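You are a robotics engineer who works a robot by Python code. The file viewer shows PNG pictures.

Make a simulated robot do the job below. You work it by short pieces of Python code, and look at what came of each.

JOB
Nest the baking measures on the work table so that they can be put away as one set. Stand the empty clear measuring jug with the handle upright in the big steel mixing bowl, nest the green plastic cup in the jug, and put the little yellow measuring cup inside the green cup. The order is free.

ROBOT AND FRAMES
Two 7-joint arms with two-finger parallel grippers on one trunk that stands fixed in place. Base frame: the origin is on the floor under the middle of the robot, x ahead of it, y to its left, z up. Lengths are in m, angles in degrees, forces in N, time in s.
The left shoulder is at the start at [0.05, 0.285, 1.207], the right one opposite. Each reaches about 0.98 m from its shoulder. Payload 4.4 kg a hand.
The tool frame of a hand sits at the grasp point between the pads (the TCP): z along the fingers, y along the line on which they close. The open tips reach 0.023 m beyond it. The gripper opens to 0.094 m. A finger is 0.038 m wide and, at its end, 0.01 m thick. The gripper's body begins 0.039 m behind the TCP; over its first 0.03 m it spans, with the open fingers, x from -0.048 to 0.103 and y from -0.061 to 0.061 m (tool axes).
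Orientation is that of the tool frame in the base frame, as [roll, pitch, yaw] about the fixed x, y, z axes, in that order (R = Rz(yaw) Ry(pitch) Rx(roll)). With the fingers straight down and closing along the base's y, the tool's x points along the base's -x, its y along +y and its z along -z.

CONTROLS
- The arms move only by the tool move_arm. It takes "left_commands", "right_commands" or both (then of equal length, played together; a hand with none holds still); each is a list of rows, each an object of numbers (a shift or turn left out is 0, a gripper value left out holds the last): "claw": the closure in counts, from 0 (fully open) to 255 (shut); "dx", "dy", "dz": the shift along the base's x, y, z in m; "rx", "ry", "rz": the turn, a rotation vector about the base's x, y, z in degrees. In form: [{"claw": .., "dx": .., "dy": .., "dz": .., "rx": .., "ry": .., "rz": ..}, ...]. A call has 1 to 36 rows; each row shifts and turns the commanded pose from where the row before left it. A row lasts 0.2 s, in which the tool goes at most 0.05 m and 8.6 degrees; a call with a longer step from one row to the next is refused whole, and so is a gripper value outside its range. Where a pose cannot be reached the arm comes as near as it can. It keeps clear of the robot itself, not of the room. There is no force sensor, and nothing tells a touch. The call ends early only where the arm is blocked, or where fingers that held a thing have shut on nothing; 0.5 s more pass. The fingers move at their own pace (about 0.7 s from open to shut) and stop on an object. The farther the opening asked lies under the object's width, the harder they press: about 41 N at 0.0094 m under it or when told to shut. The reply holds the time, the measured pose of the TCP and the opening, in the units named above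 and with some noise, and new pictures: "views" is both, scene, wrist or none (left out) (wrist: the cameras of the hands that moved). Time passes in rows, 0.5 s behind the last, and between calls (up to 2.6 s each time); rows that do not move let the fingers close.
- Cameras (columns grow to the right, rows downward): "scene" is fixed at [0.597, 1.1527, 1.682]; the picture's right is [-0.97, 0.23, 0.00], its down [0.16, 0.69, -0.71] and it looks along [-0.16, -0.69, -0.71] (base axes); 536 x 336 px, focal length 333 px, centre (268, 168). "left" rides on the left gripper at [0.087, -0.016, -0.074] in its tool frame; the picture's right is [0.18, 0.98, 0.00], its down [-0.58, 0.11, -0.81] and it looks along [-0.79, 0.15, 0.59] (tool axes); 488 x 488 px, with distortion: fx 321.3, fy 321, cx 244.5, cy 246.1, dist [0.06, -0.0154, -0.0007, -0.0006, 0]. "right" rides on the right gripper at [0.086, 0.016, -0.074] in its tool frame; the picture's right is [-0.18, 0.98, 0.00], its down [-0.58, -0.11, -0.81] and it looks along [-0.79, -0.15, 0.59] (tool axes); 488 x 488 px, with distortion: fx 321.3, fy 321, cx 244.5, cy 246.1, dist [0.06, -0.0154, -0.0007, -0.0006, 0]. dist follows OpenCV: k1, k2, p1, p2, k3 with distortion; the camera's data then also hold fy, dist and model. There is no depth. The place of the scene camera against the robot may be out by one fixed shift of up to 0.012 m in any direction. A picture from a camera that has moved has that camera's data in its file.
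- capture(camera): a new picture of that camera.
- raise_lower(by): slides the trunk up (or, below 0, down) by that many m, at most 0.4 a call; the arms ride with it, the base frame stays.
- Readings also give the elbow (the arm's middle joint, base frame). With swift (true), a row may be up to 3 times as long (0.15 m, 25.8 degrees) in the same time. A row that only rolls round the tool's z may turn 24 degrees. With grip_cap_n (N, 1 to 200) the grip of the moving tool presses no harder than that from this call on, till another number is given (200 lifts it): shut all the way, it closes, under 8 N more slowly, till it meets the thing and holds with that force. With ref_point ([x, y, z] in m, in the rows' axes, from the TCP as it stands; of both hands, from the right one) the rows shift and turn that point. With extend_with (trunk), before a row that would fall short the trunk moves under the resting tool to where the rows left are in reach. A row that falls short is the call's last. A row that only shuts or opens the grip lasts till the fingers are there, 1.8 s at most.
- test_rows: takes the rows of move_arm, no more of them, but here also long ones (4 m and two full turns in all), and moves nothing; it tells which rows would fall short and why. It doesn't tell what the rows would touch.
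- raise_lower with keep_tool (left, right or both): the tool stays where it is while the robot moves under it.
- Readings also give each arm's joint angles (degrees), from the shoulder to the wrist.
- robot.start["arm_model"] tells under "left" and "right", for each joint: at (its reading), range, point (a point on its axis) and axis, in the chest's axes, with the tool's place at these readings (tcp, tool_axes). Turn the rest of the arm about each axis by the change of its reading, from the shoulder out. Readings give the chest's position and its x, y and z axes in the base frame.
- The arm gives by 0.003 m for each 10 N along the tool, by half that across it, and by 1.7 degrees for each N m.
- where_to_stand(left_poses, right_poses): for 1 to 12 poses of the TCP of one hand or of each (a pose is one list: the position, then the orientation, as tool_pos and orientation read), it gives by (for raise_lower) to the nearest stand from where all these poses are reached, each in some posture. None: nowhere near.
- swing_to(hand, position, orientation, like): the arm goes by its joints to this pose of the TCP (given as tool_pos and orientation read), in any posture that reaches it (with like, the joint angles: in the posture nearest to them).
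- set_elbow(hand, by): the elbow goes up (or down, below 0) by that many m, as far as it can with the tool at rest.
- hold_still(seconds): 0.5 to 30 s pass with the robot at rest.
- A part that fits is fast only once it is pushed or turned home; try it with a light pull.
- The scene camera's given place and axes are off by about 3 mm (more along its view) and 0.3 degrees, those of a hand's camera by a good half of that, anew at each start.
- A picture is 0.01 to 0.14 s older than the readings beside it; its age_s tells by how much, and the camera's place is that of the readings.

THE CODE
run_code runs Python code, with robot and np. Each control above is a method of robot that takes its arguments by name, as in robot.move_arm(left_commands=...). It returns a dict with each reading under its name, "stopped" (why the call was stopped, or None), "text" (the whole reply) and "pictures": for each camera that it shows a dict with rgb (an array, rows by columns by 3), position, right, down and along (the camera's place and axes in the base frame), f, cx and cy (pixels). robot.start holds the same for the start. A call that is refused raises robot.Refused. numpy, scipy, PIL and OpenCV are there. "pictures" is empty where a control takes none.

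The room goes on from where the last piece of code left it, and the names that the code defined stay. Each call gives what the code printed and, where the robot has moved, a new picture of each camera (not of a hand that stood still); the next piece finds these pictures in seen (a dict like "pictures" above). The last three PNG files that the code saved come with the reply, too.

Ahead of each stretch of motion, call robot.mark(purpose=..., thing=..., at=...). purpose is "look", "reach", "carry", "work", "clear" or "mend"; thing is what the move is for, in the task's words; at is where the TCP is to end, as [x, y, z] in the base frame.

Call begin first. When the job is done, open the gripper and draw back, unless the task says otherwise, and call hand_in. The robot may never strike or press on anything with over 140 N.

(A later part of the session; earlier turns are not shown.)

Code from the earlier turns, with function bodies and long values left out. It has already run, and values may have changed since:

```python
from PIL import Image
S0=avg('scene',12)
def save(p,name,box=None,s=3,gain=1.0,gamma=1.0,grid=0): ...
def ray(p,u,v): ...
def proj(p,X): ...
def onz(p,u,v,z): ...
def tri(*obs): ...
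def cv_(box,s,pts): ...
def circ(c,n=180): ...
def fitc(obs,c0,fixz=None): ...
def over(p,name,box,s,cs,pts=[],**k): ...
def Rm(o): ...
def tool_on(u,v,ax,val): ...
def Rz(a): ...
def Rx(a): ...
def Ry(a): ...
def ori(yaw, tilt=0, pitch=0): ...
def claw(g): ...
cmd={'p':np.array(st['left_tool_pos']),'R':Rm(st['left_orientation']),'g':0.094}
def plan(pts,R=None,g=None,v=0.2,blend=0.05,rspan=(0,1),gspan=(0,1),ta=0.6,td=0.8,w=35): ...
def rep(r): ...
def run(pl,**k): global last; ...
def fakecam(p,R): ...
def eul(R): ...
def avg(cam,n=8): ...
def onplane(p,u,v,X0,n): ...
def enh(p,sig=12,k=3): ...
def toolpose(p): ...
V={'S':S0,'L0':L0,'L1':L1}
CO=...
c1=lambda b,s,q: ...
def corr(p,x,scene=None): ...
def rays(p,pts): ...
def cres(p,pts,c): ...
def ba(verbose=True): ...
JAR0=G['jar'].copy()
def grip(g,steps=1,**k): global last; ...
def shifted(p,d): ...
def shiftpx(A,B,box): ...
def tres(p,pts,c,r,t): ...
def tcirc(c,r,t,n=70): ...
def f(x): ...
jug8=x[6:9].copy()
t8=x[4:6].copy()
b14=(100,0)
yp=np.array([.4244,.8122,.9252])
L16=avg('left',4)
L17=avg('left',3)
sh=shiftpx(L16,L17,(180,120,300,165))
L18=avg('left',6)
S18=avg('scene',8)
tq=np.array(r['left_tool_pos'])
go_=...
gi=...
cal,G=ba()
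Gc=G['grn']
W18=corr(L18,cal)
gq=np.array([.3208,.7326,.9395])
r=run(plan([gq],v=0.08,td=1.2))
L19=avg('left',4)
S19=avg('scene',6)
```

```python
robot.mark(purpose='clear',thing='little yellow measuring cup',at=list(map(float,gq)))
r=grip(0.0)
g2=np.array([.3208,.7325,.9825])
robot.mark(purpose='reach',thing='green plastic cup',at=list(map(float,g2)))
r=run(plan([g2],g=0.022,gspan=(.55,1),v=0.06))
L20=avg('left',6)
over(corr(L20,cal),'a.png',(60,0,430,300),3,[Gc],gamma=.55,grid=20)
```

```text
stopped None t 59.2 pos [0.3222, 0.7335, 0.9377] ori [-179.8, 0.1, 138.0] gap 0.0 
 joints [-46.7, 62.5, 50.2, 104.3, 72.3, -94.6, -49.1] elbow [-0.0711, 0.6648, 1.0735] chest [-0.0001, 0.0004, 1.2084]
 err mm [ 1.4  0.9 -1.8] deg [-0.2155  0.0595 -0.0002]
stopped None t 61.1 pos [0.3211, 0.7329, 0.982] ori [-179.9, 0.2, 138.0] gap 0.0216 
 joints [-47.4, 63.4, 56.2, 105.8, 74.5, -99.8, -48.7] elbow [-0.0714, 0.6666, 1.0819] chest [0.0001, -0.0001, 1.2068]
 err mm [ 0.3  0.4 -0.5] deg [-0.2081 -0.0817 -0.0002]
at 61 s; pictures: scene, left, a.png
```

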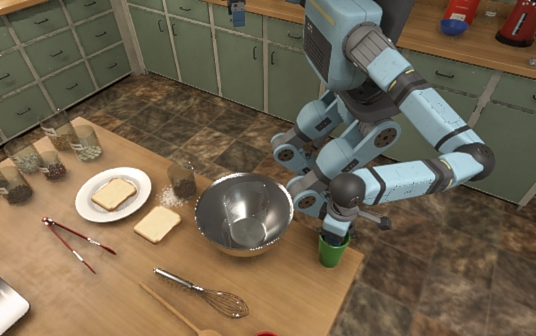

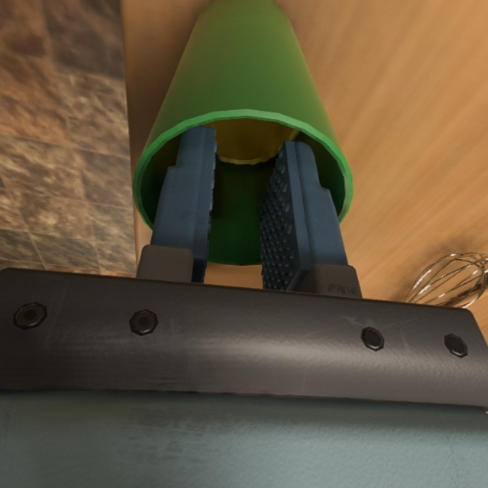

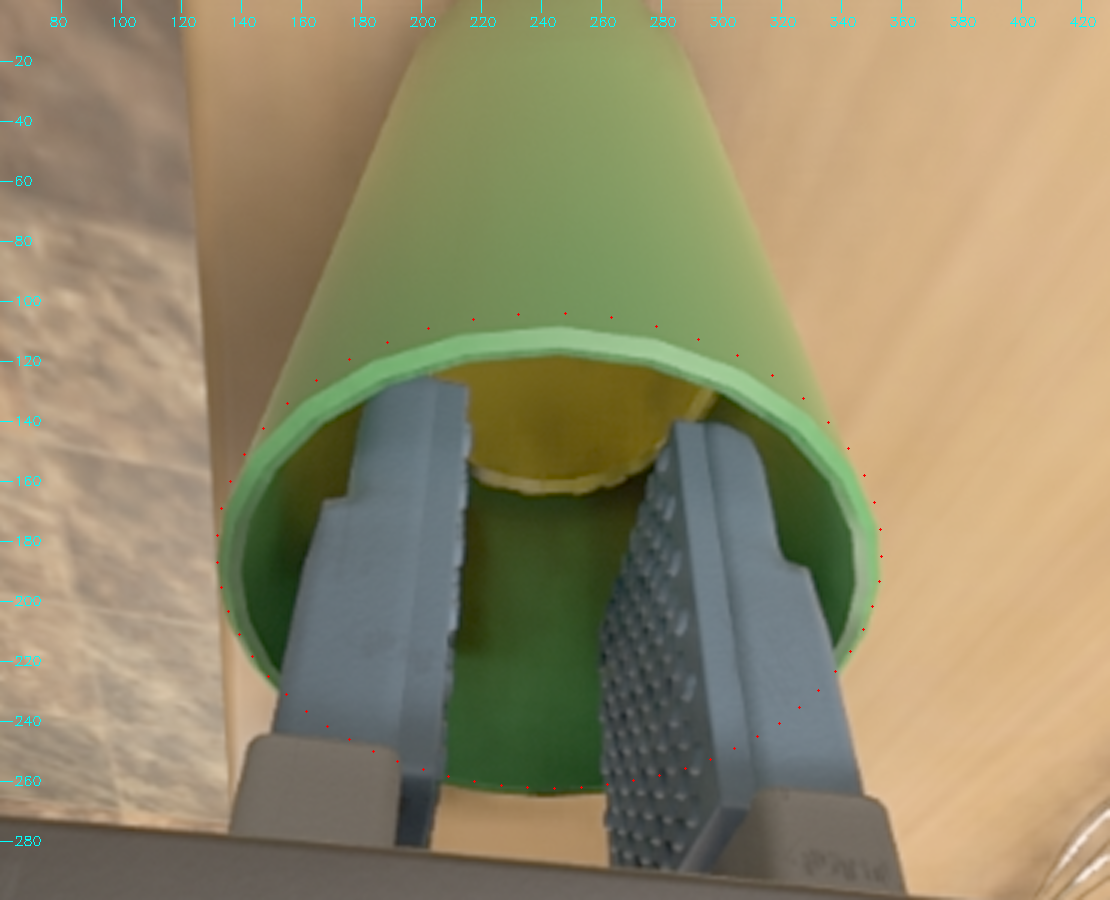

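```python
W20=corr(L20,cal)
for z in(.915,.919,.923,.927): print(z,proj(W20,circ([.321,.732,z,.0286]))[:,1].max(), 494/3-.5)
r=grip(0.044)
L21=avg('left',4)
robot.mark(purpose='carry',thing='green plastic cup',at=[.519,.595,.990])
if r['left_finger_gap']<.042:
    r=run(plan([cmd['p']+[0,0,.02]],v=0.07))
L22=avg('left',4);print(shiftpx(L21,L22,(170,100,320,150)))
pl=plan([[g2[0],g2[1],1.172],[.5185,.5945,1.172],[.5185,.5945,1.125]],v=0.17,blend=[.09,.036])
X=cmd['p'].copy()
for row in pl[0]:
    X=X+[row['dx'],row['dy'],row['dz']];print(np.round([np.hypot(*(X[:2]-jug8[:2])),X[2]-.122],3),end=' ')
print(robot.test_rows(left_commands=pl[0])['text'])
```

```text
0.915 159.67847318551435 164.16666666666666
0.919 164.60296560777581 164.16666666666666
0.923 169.65533812499964 164.16666666666666
0.927 174.84100625070565 164.16666666666666
stopped None t 66.3 pos [0.3212, 0.7329, 0.9818] ori [-179.9, 0.2, 138.0] gap 0.0385 
 joints [-47.4, 63.4, 56.2, 105.8, 74.5, -99.8, -48.7] elbow [-0.0714, 0.6666, 1.0819] chest [0.0001, -0.0001, 1.2068]
 err mm [ 0.4  0.4 -0.7] deg [-0.2081 -0.0817 -0.0002]
stopped None t 67.5 pos [0.3207, 0.7328, 1.0012] ori [-179.8, 0.2, 138.0] gap 0.0385 
 joints [-46.9, 63.8, 58.3, 106.1, 75.2, -102.4, -48.5] elbow [-0.0662, 0.6691, 1.0818] chest [0.0002, 0.0, 1.2068]
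 err mm [-0.1  0.3 -1.3] deg [-0.2825 -0.0148 -0.0003]
(-0.1, -0.1, 0.99)
[0.24  0.883] [0.24 0.9 ] [0.24 0.93] [0.24  0.963] [0.235 0.995] [0.22  1.024] [0.194 1.043] [0.162 1.049] [0.129 1.05 ] [0.096 1.05 ] [0.064 1.05 ] [0.031 1.05 ] [0.005 1.036] [0.003 1.015] [0.003 1.005] [0.003 1.003] every row is in reach
at 67 s; pictures: scene, left
```

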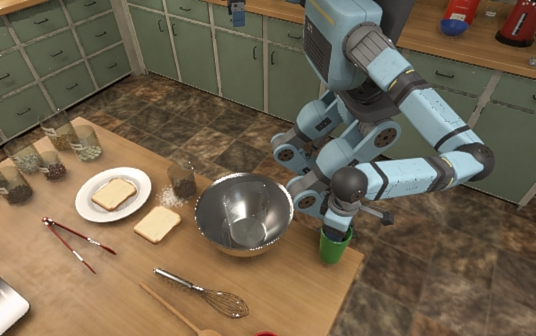

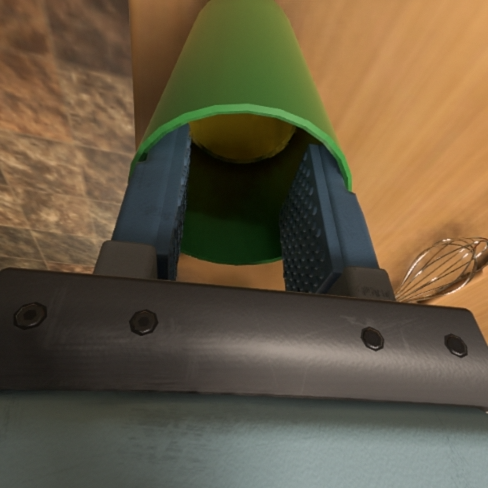

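```python
pl=plan([[g2[0],g2[1],1.175],[.5185,.5945,1.175],[.5195,.595,1.02]],v=0.16,blend=[.09,.036],td=1.0)
r=run(pl)
L23=avg('left',8);S23=avg('scene',8);print(shiftpx(L21,L23,(170,100,320,150)))
cs=[tcirc(jug8+[.001,0,0],.0593,t8),tcirc(jug8-.14*np.r_[t8,1],.05,t8),G['bowl']]
over(corr(enh(L23,6,1.6),cal),'a.png',(0,0,488,310),2.6,cs,gamma=.75,grid=20)
over(corr(S23,cal),'b.png',(185,150,305,270),9,cs,gamma=.8)
```

```text
stopped None t 72.0 pos [0.5191, 0.5941, 1.0216] ori [-179.9, 0.2, 138.0] gap 0.0386 
 joints [-47.4, 103.1, 36.8, 99.1, 97.2, -77.4, -24.8] elbow [0.1404, 0.6952, 1.2684] chest [0.001, -0.0002, 1.2061]
 err mm [-0.4 -0.9  1.6] deg [-0.2081 -0.0817 -0.0002]
(0.2, 0.2, 0.86)
at 72 s; pictures: scene, left, a.png, b.png
```

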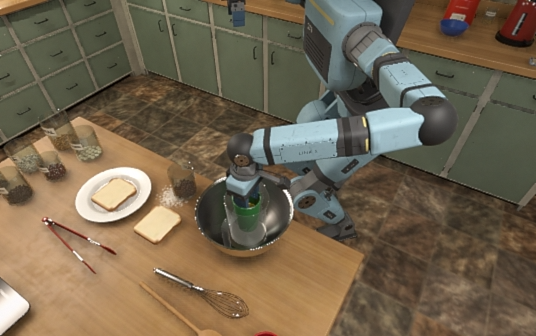

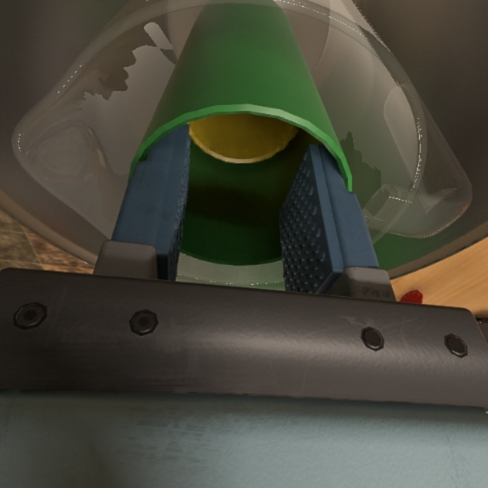

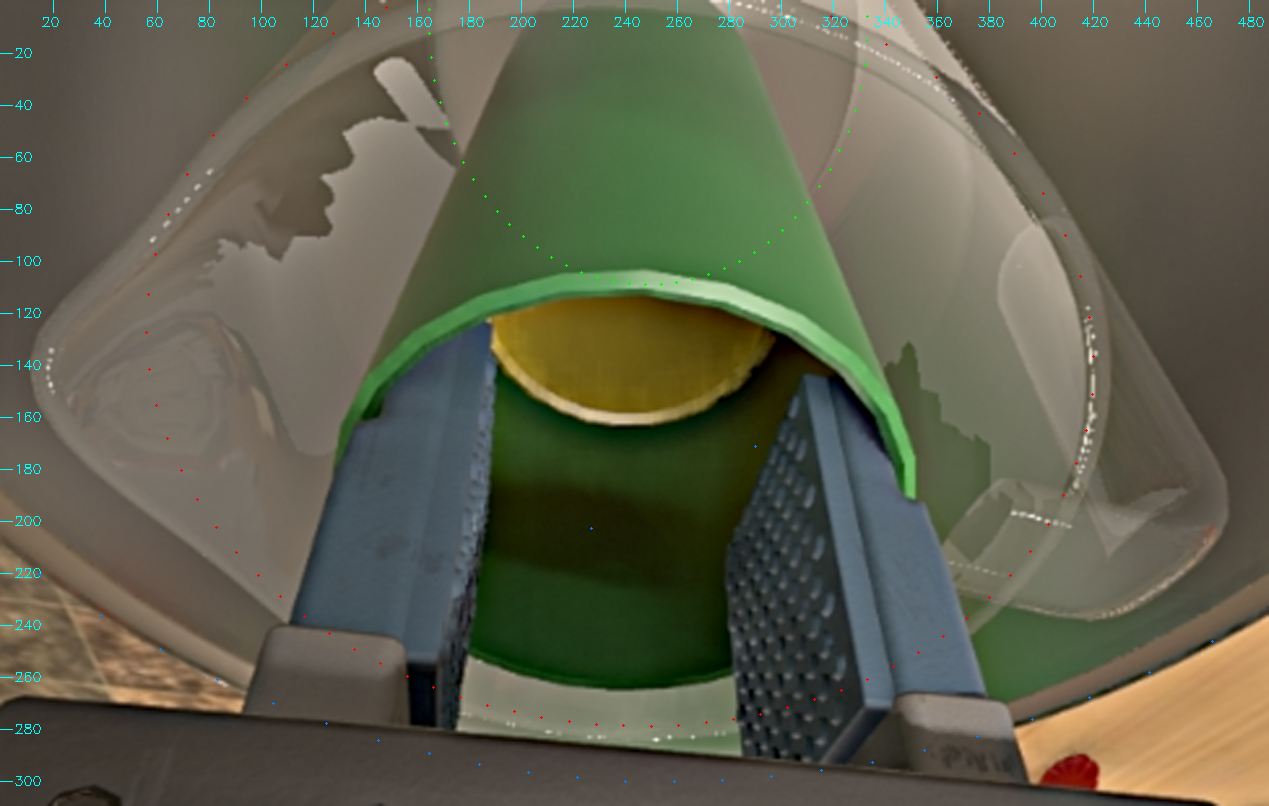

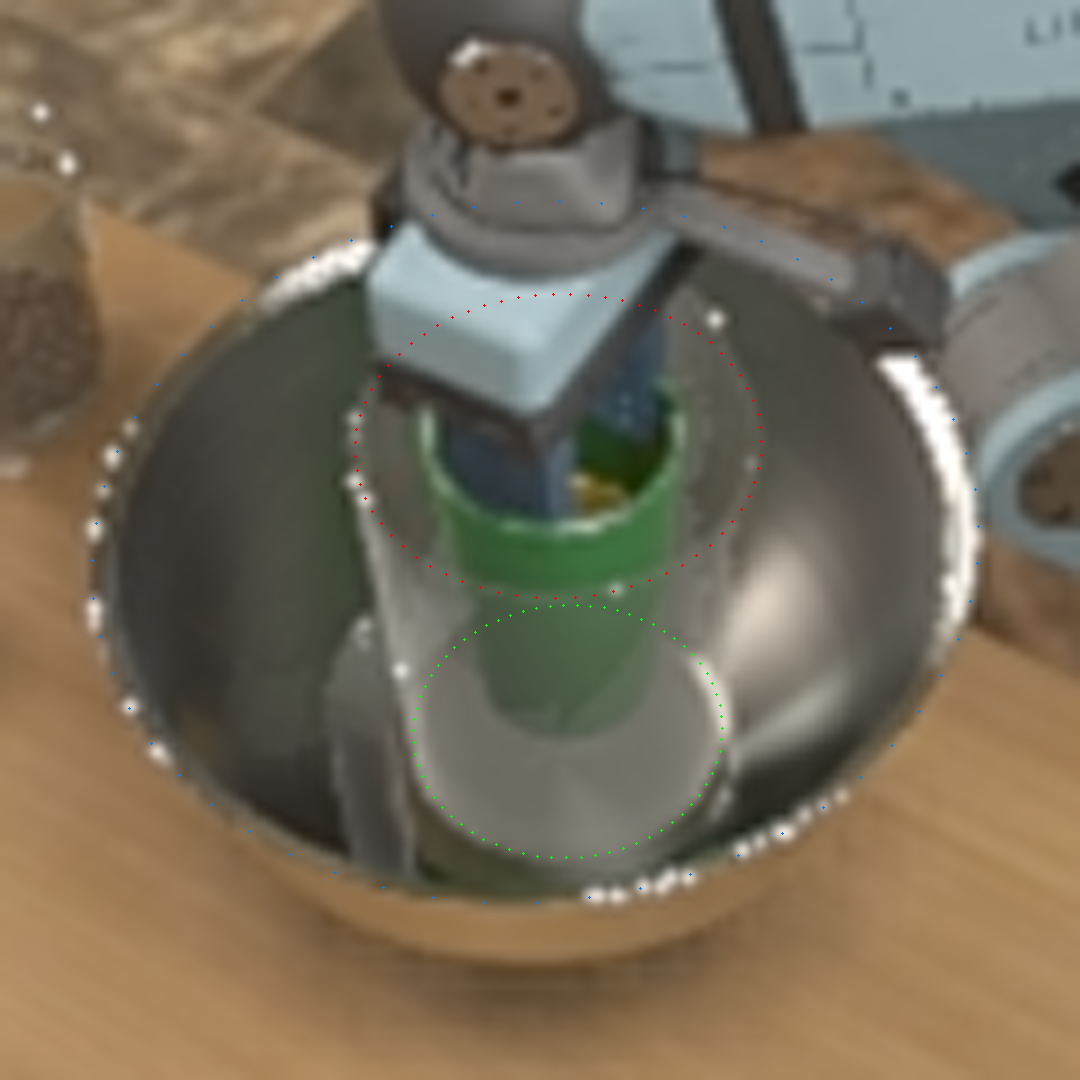

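```python
r=run(plan([[.5195,.5945,.9895]],v=0.045))
L24=avg('left',4);print(shiftpx(L23,L24,(170,100,320,150)))
```

```text
stopped None t 73.5 pos [0.5183, 0.5942, 0.9916] ori [179.8, 0.2, 138.0] gap 0.0386 
 joints [-47.8, 104.8, 32.1, 98.7, 97.6, -72.0, -24.9] elbow [0.15, 0.6869, 1.2748] chest [-0.0001, -0.0008, 1.207]
 err mm [-1.2 -0.3  2.1] deg [ 0.0148 -0.2825  0.0003]
(-0.2, -0.1, 1.0)
at 74 s; pictures: scene, left
```

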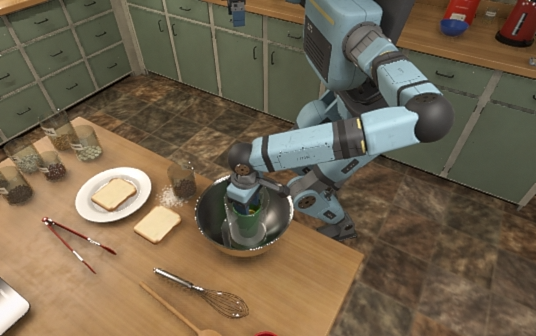

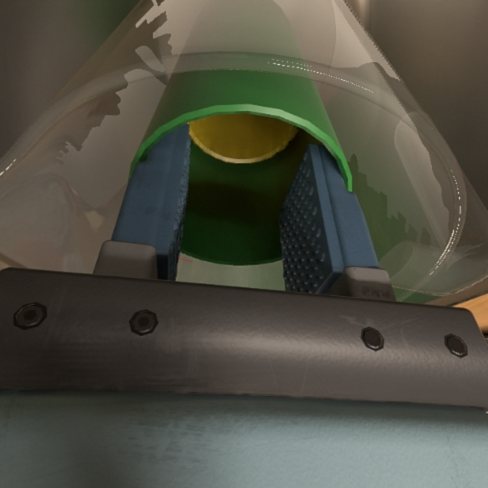

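```python
robot.mark(purpose='clear',thing='green plastic cup',at=[.44,.65,1.2])
r=grip(0.016)
r=run(plan([[.519,.5945,1.11],[.44,.65,1.2]],g=0.094,gspan=(.4,.9),v=0.15,blend=.05,ta=.8))
L25=avg('left',8);S25=avg('scene',10)
cs=[tcirc(jug8+[.001,0,0],.0593,t8),G['bowl']]
save(L25,'a.png',(60,0,440,280),3.2,gamma=.75)
over(corr(S25,cal),'b.png',(150,140,310,270),7,cs+[JAR0],gamma=.8)
d=np.abs(S25['rgb']-S0['rgb']).mean(2)
Image.fromarray(np.vstack([S25['rgb'].astype(np.uint8),np.repeat(np.clip(d*5,0,255)[...,None],3,2).astype(np.uint8)])).resize((1072,1344)).save('c.png')
```

```text
stopped None t 74.7 pos [0.5189, 0.596, 0.9892] ori [-180.0, 0.3, 137.9] gap 0.0158 
 joints [-48.0, 104.7, 32.0, 98.6, 97.7, -71.7, -25.1] elbow [0.1491, 0.6913, 1.2716] chest [0.0, -0.0005, 1.2069]
 err mm [-0.6  1.5 -0.3] deg [-0.2009 -0.2228 -0.1   ]
stopped None t 77.7 pos [0.4397, 0.6499, 1.1997] ori [-179.9, 0.2, 137.9] gap 0.0916 
 joints [-21.2, 90.5, 42.4, 100.3, 94.6, -110.6, -30.7] elbow [0.0711, 0.7037, 1.2209] chest [0.0002, -0.0005, 1.2074]
 err mm [-0.3 -0.1 -0.3] deg [-0.2082 -0.0815 -0.1002]
at 78 s; pictures: scene, left, a.png, b.png, c.png
```

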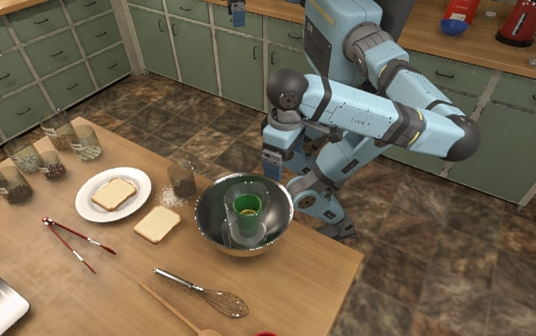

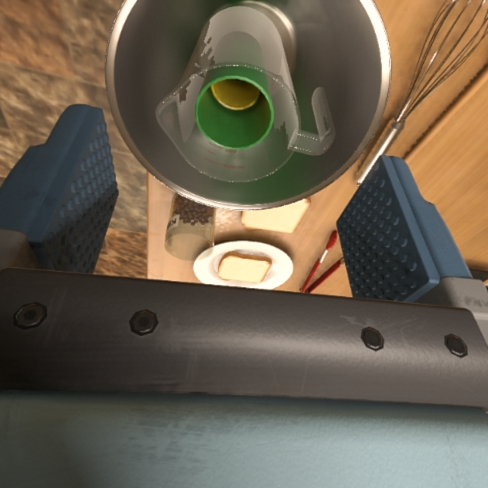

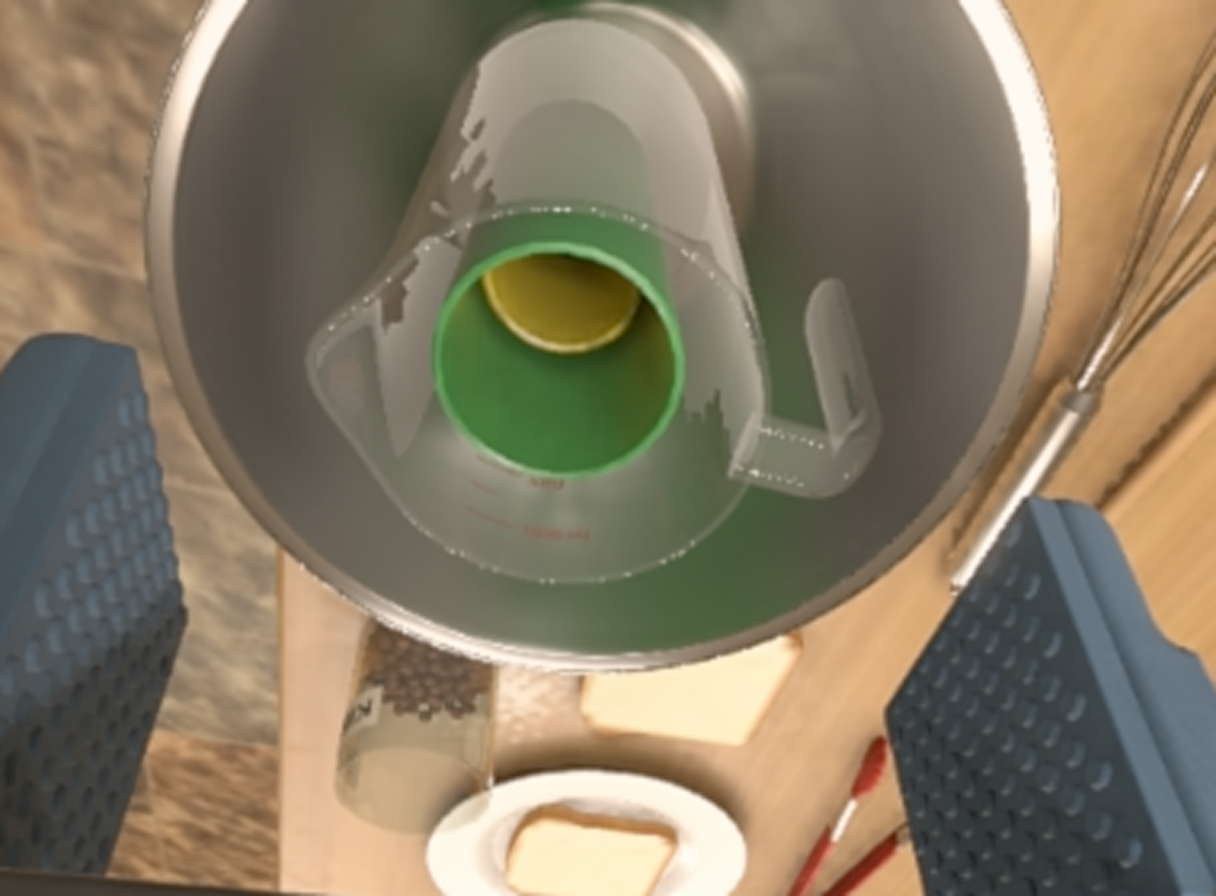

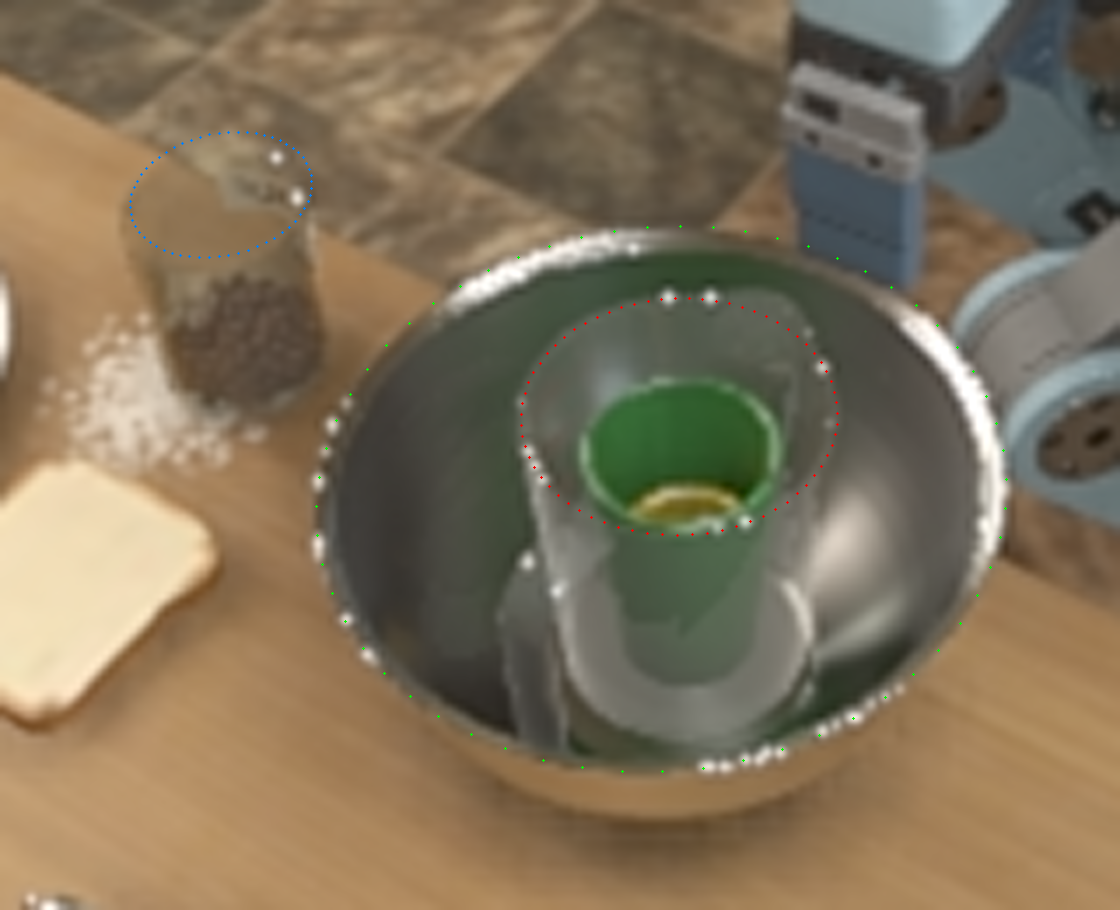

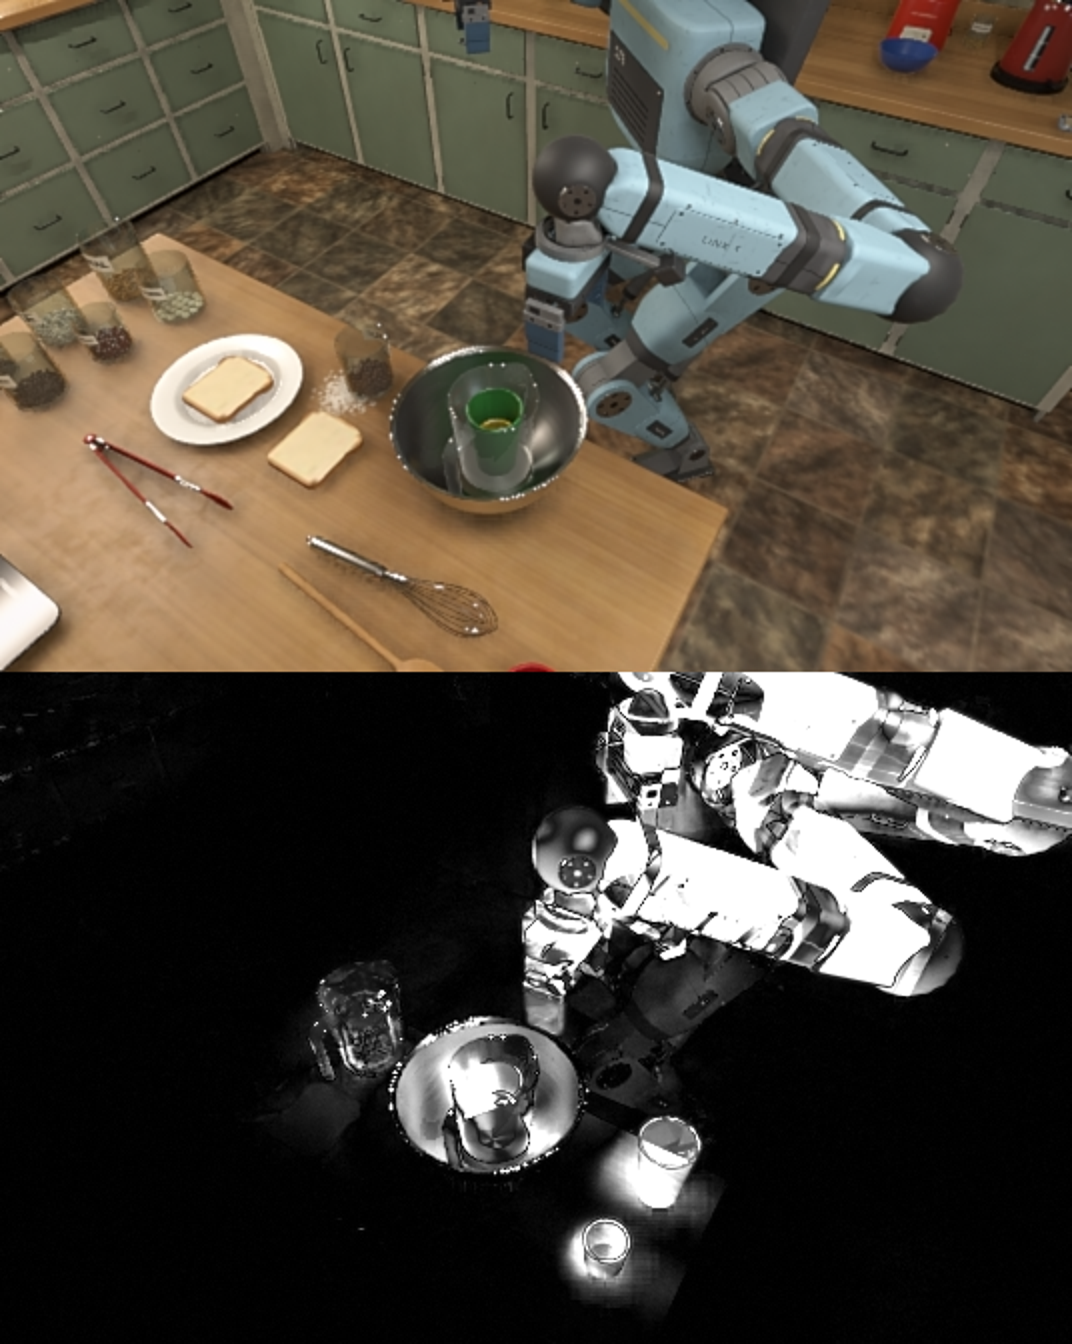

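```python
W=corr(L25,cal);WS=corr(S25,cal);bq=(60,0);bs=(150,140)
rim,e=fitc([(W,cv_(bq,3.2,[(560,210),(690,255),(755,325),(762,430),(690,548),(628,574),(550,581),(455,553),(415,520)])),(WS,cv_(bs,7,[(668,297),(521,404),(531,462),(716,526),(745,521)]))],[.518,.594,1.01,.059]);print('jug rim',rim,e)
base,e=fitc([(W,cv_(bq,3.2,[(480,62),(520,30),(575,18),(630,33),(675,70),(700,120)])),(WS,cv_(bs,7,[(570,655),(610,715),(690,738),(765,712),(805,655)]))],[.52,.595,.87,.05]);print('jug base',base,e)
print('lean',np.degrees(np.arctan(np.linalg.norm((rim-base)[:2])/(rim-base)[2])))
g,e=fitc([(W,cv_(bq,3.2,[(560,241),(650,278),(685,360),(650,440),(560,478),(470,443),(433,360),(470,275)])),(WS,cv_(bs,7,[(680,377),(755,398),(780,450),(582,455),(610,398),(610,510)]))],[.518,.594,.984,.038]);print('green rim',g,e)
```

```text
jug rim [0.5175 0.5939 1.0117 0.0587] 0.6325789472481097
jug base [0.5195 0.5944 0.8648 0.0494] 0.26419115235521173
lean 0.8243533888060006
green rim [0.517  0.5919 0.9832 0.0382] 0.4180548292822067
at 78 s; pictures: none, as the robot has not moved
```

Request:
hand_in()

```text
Handed in.
```

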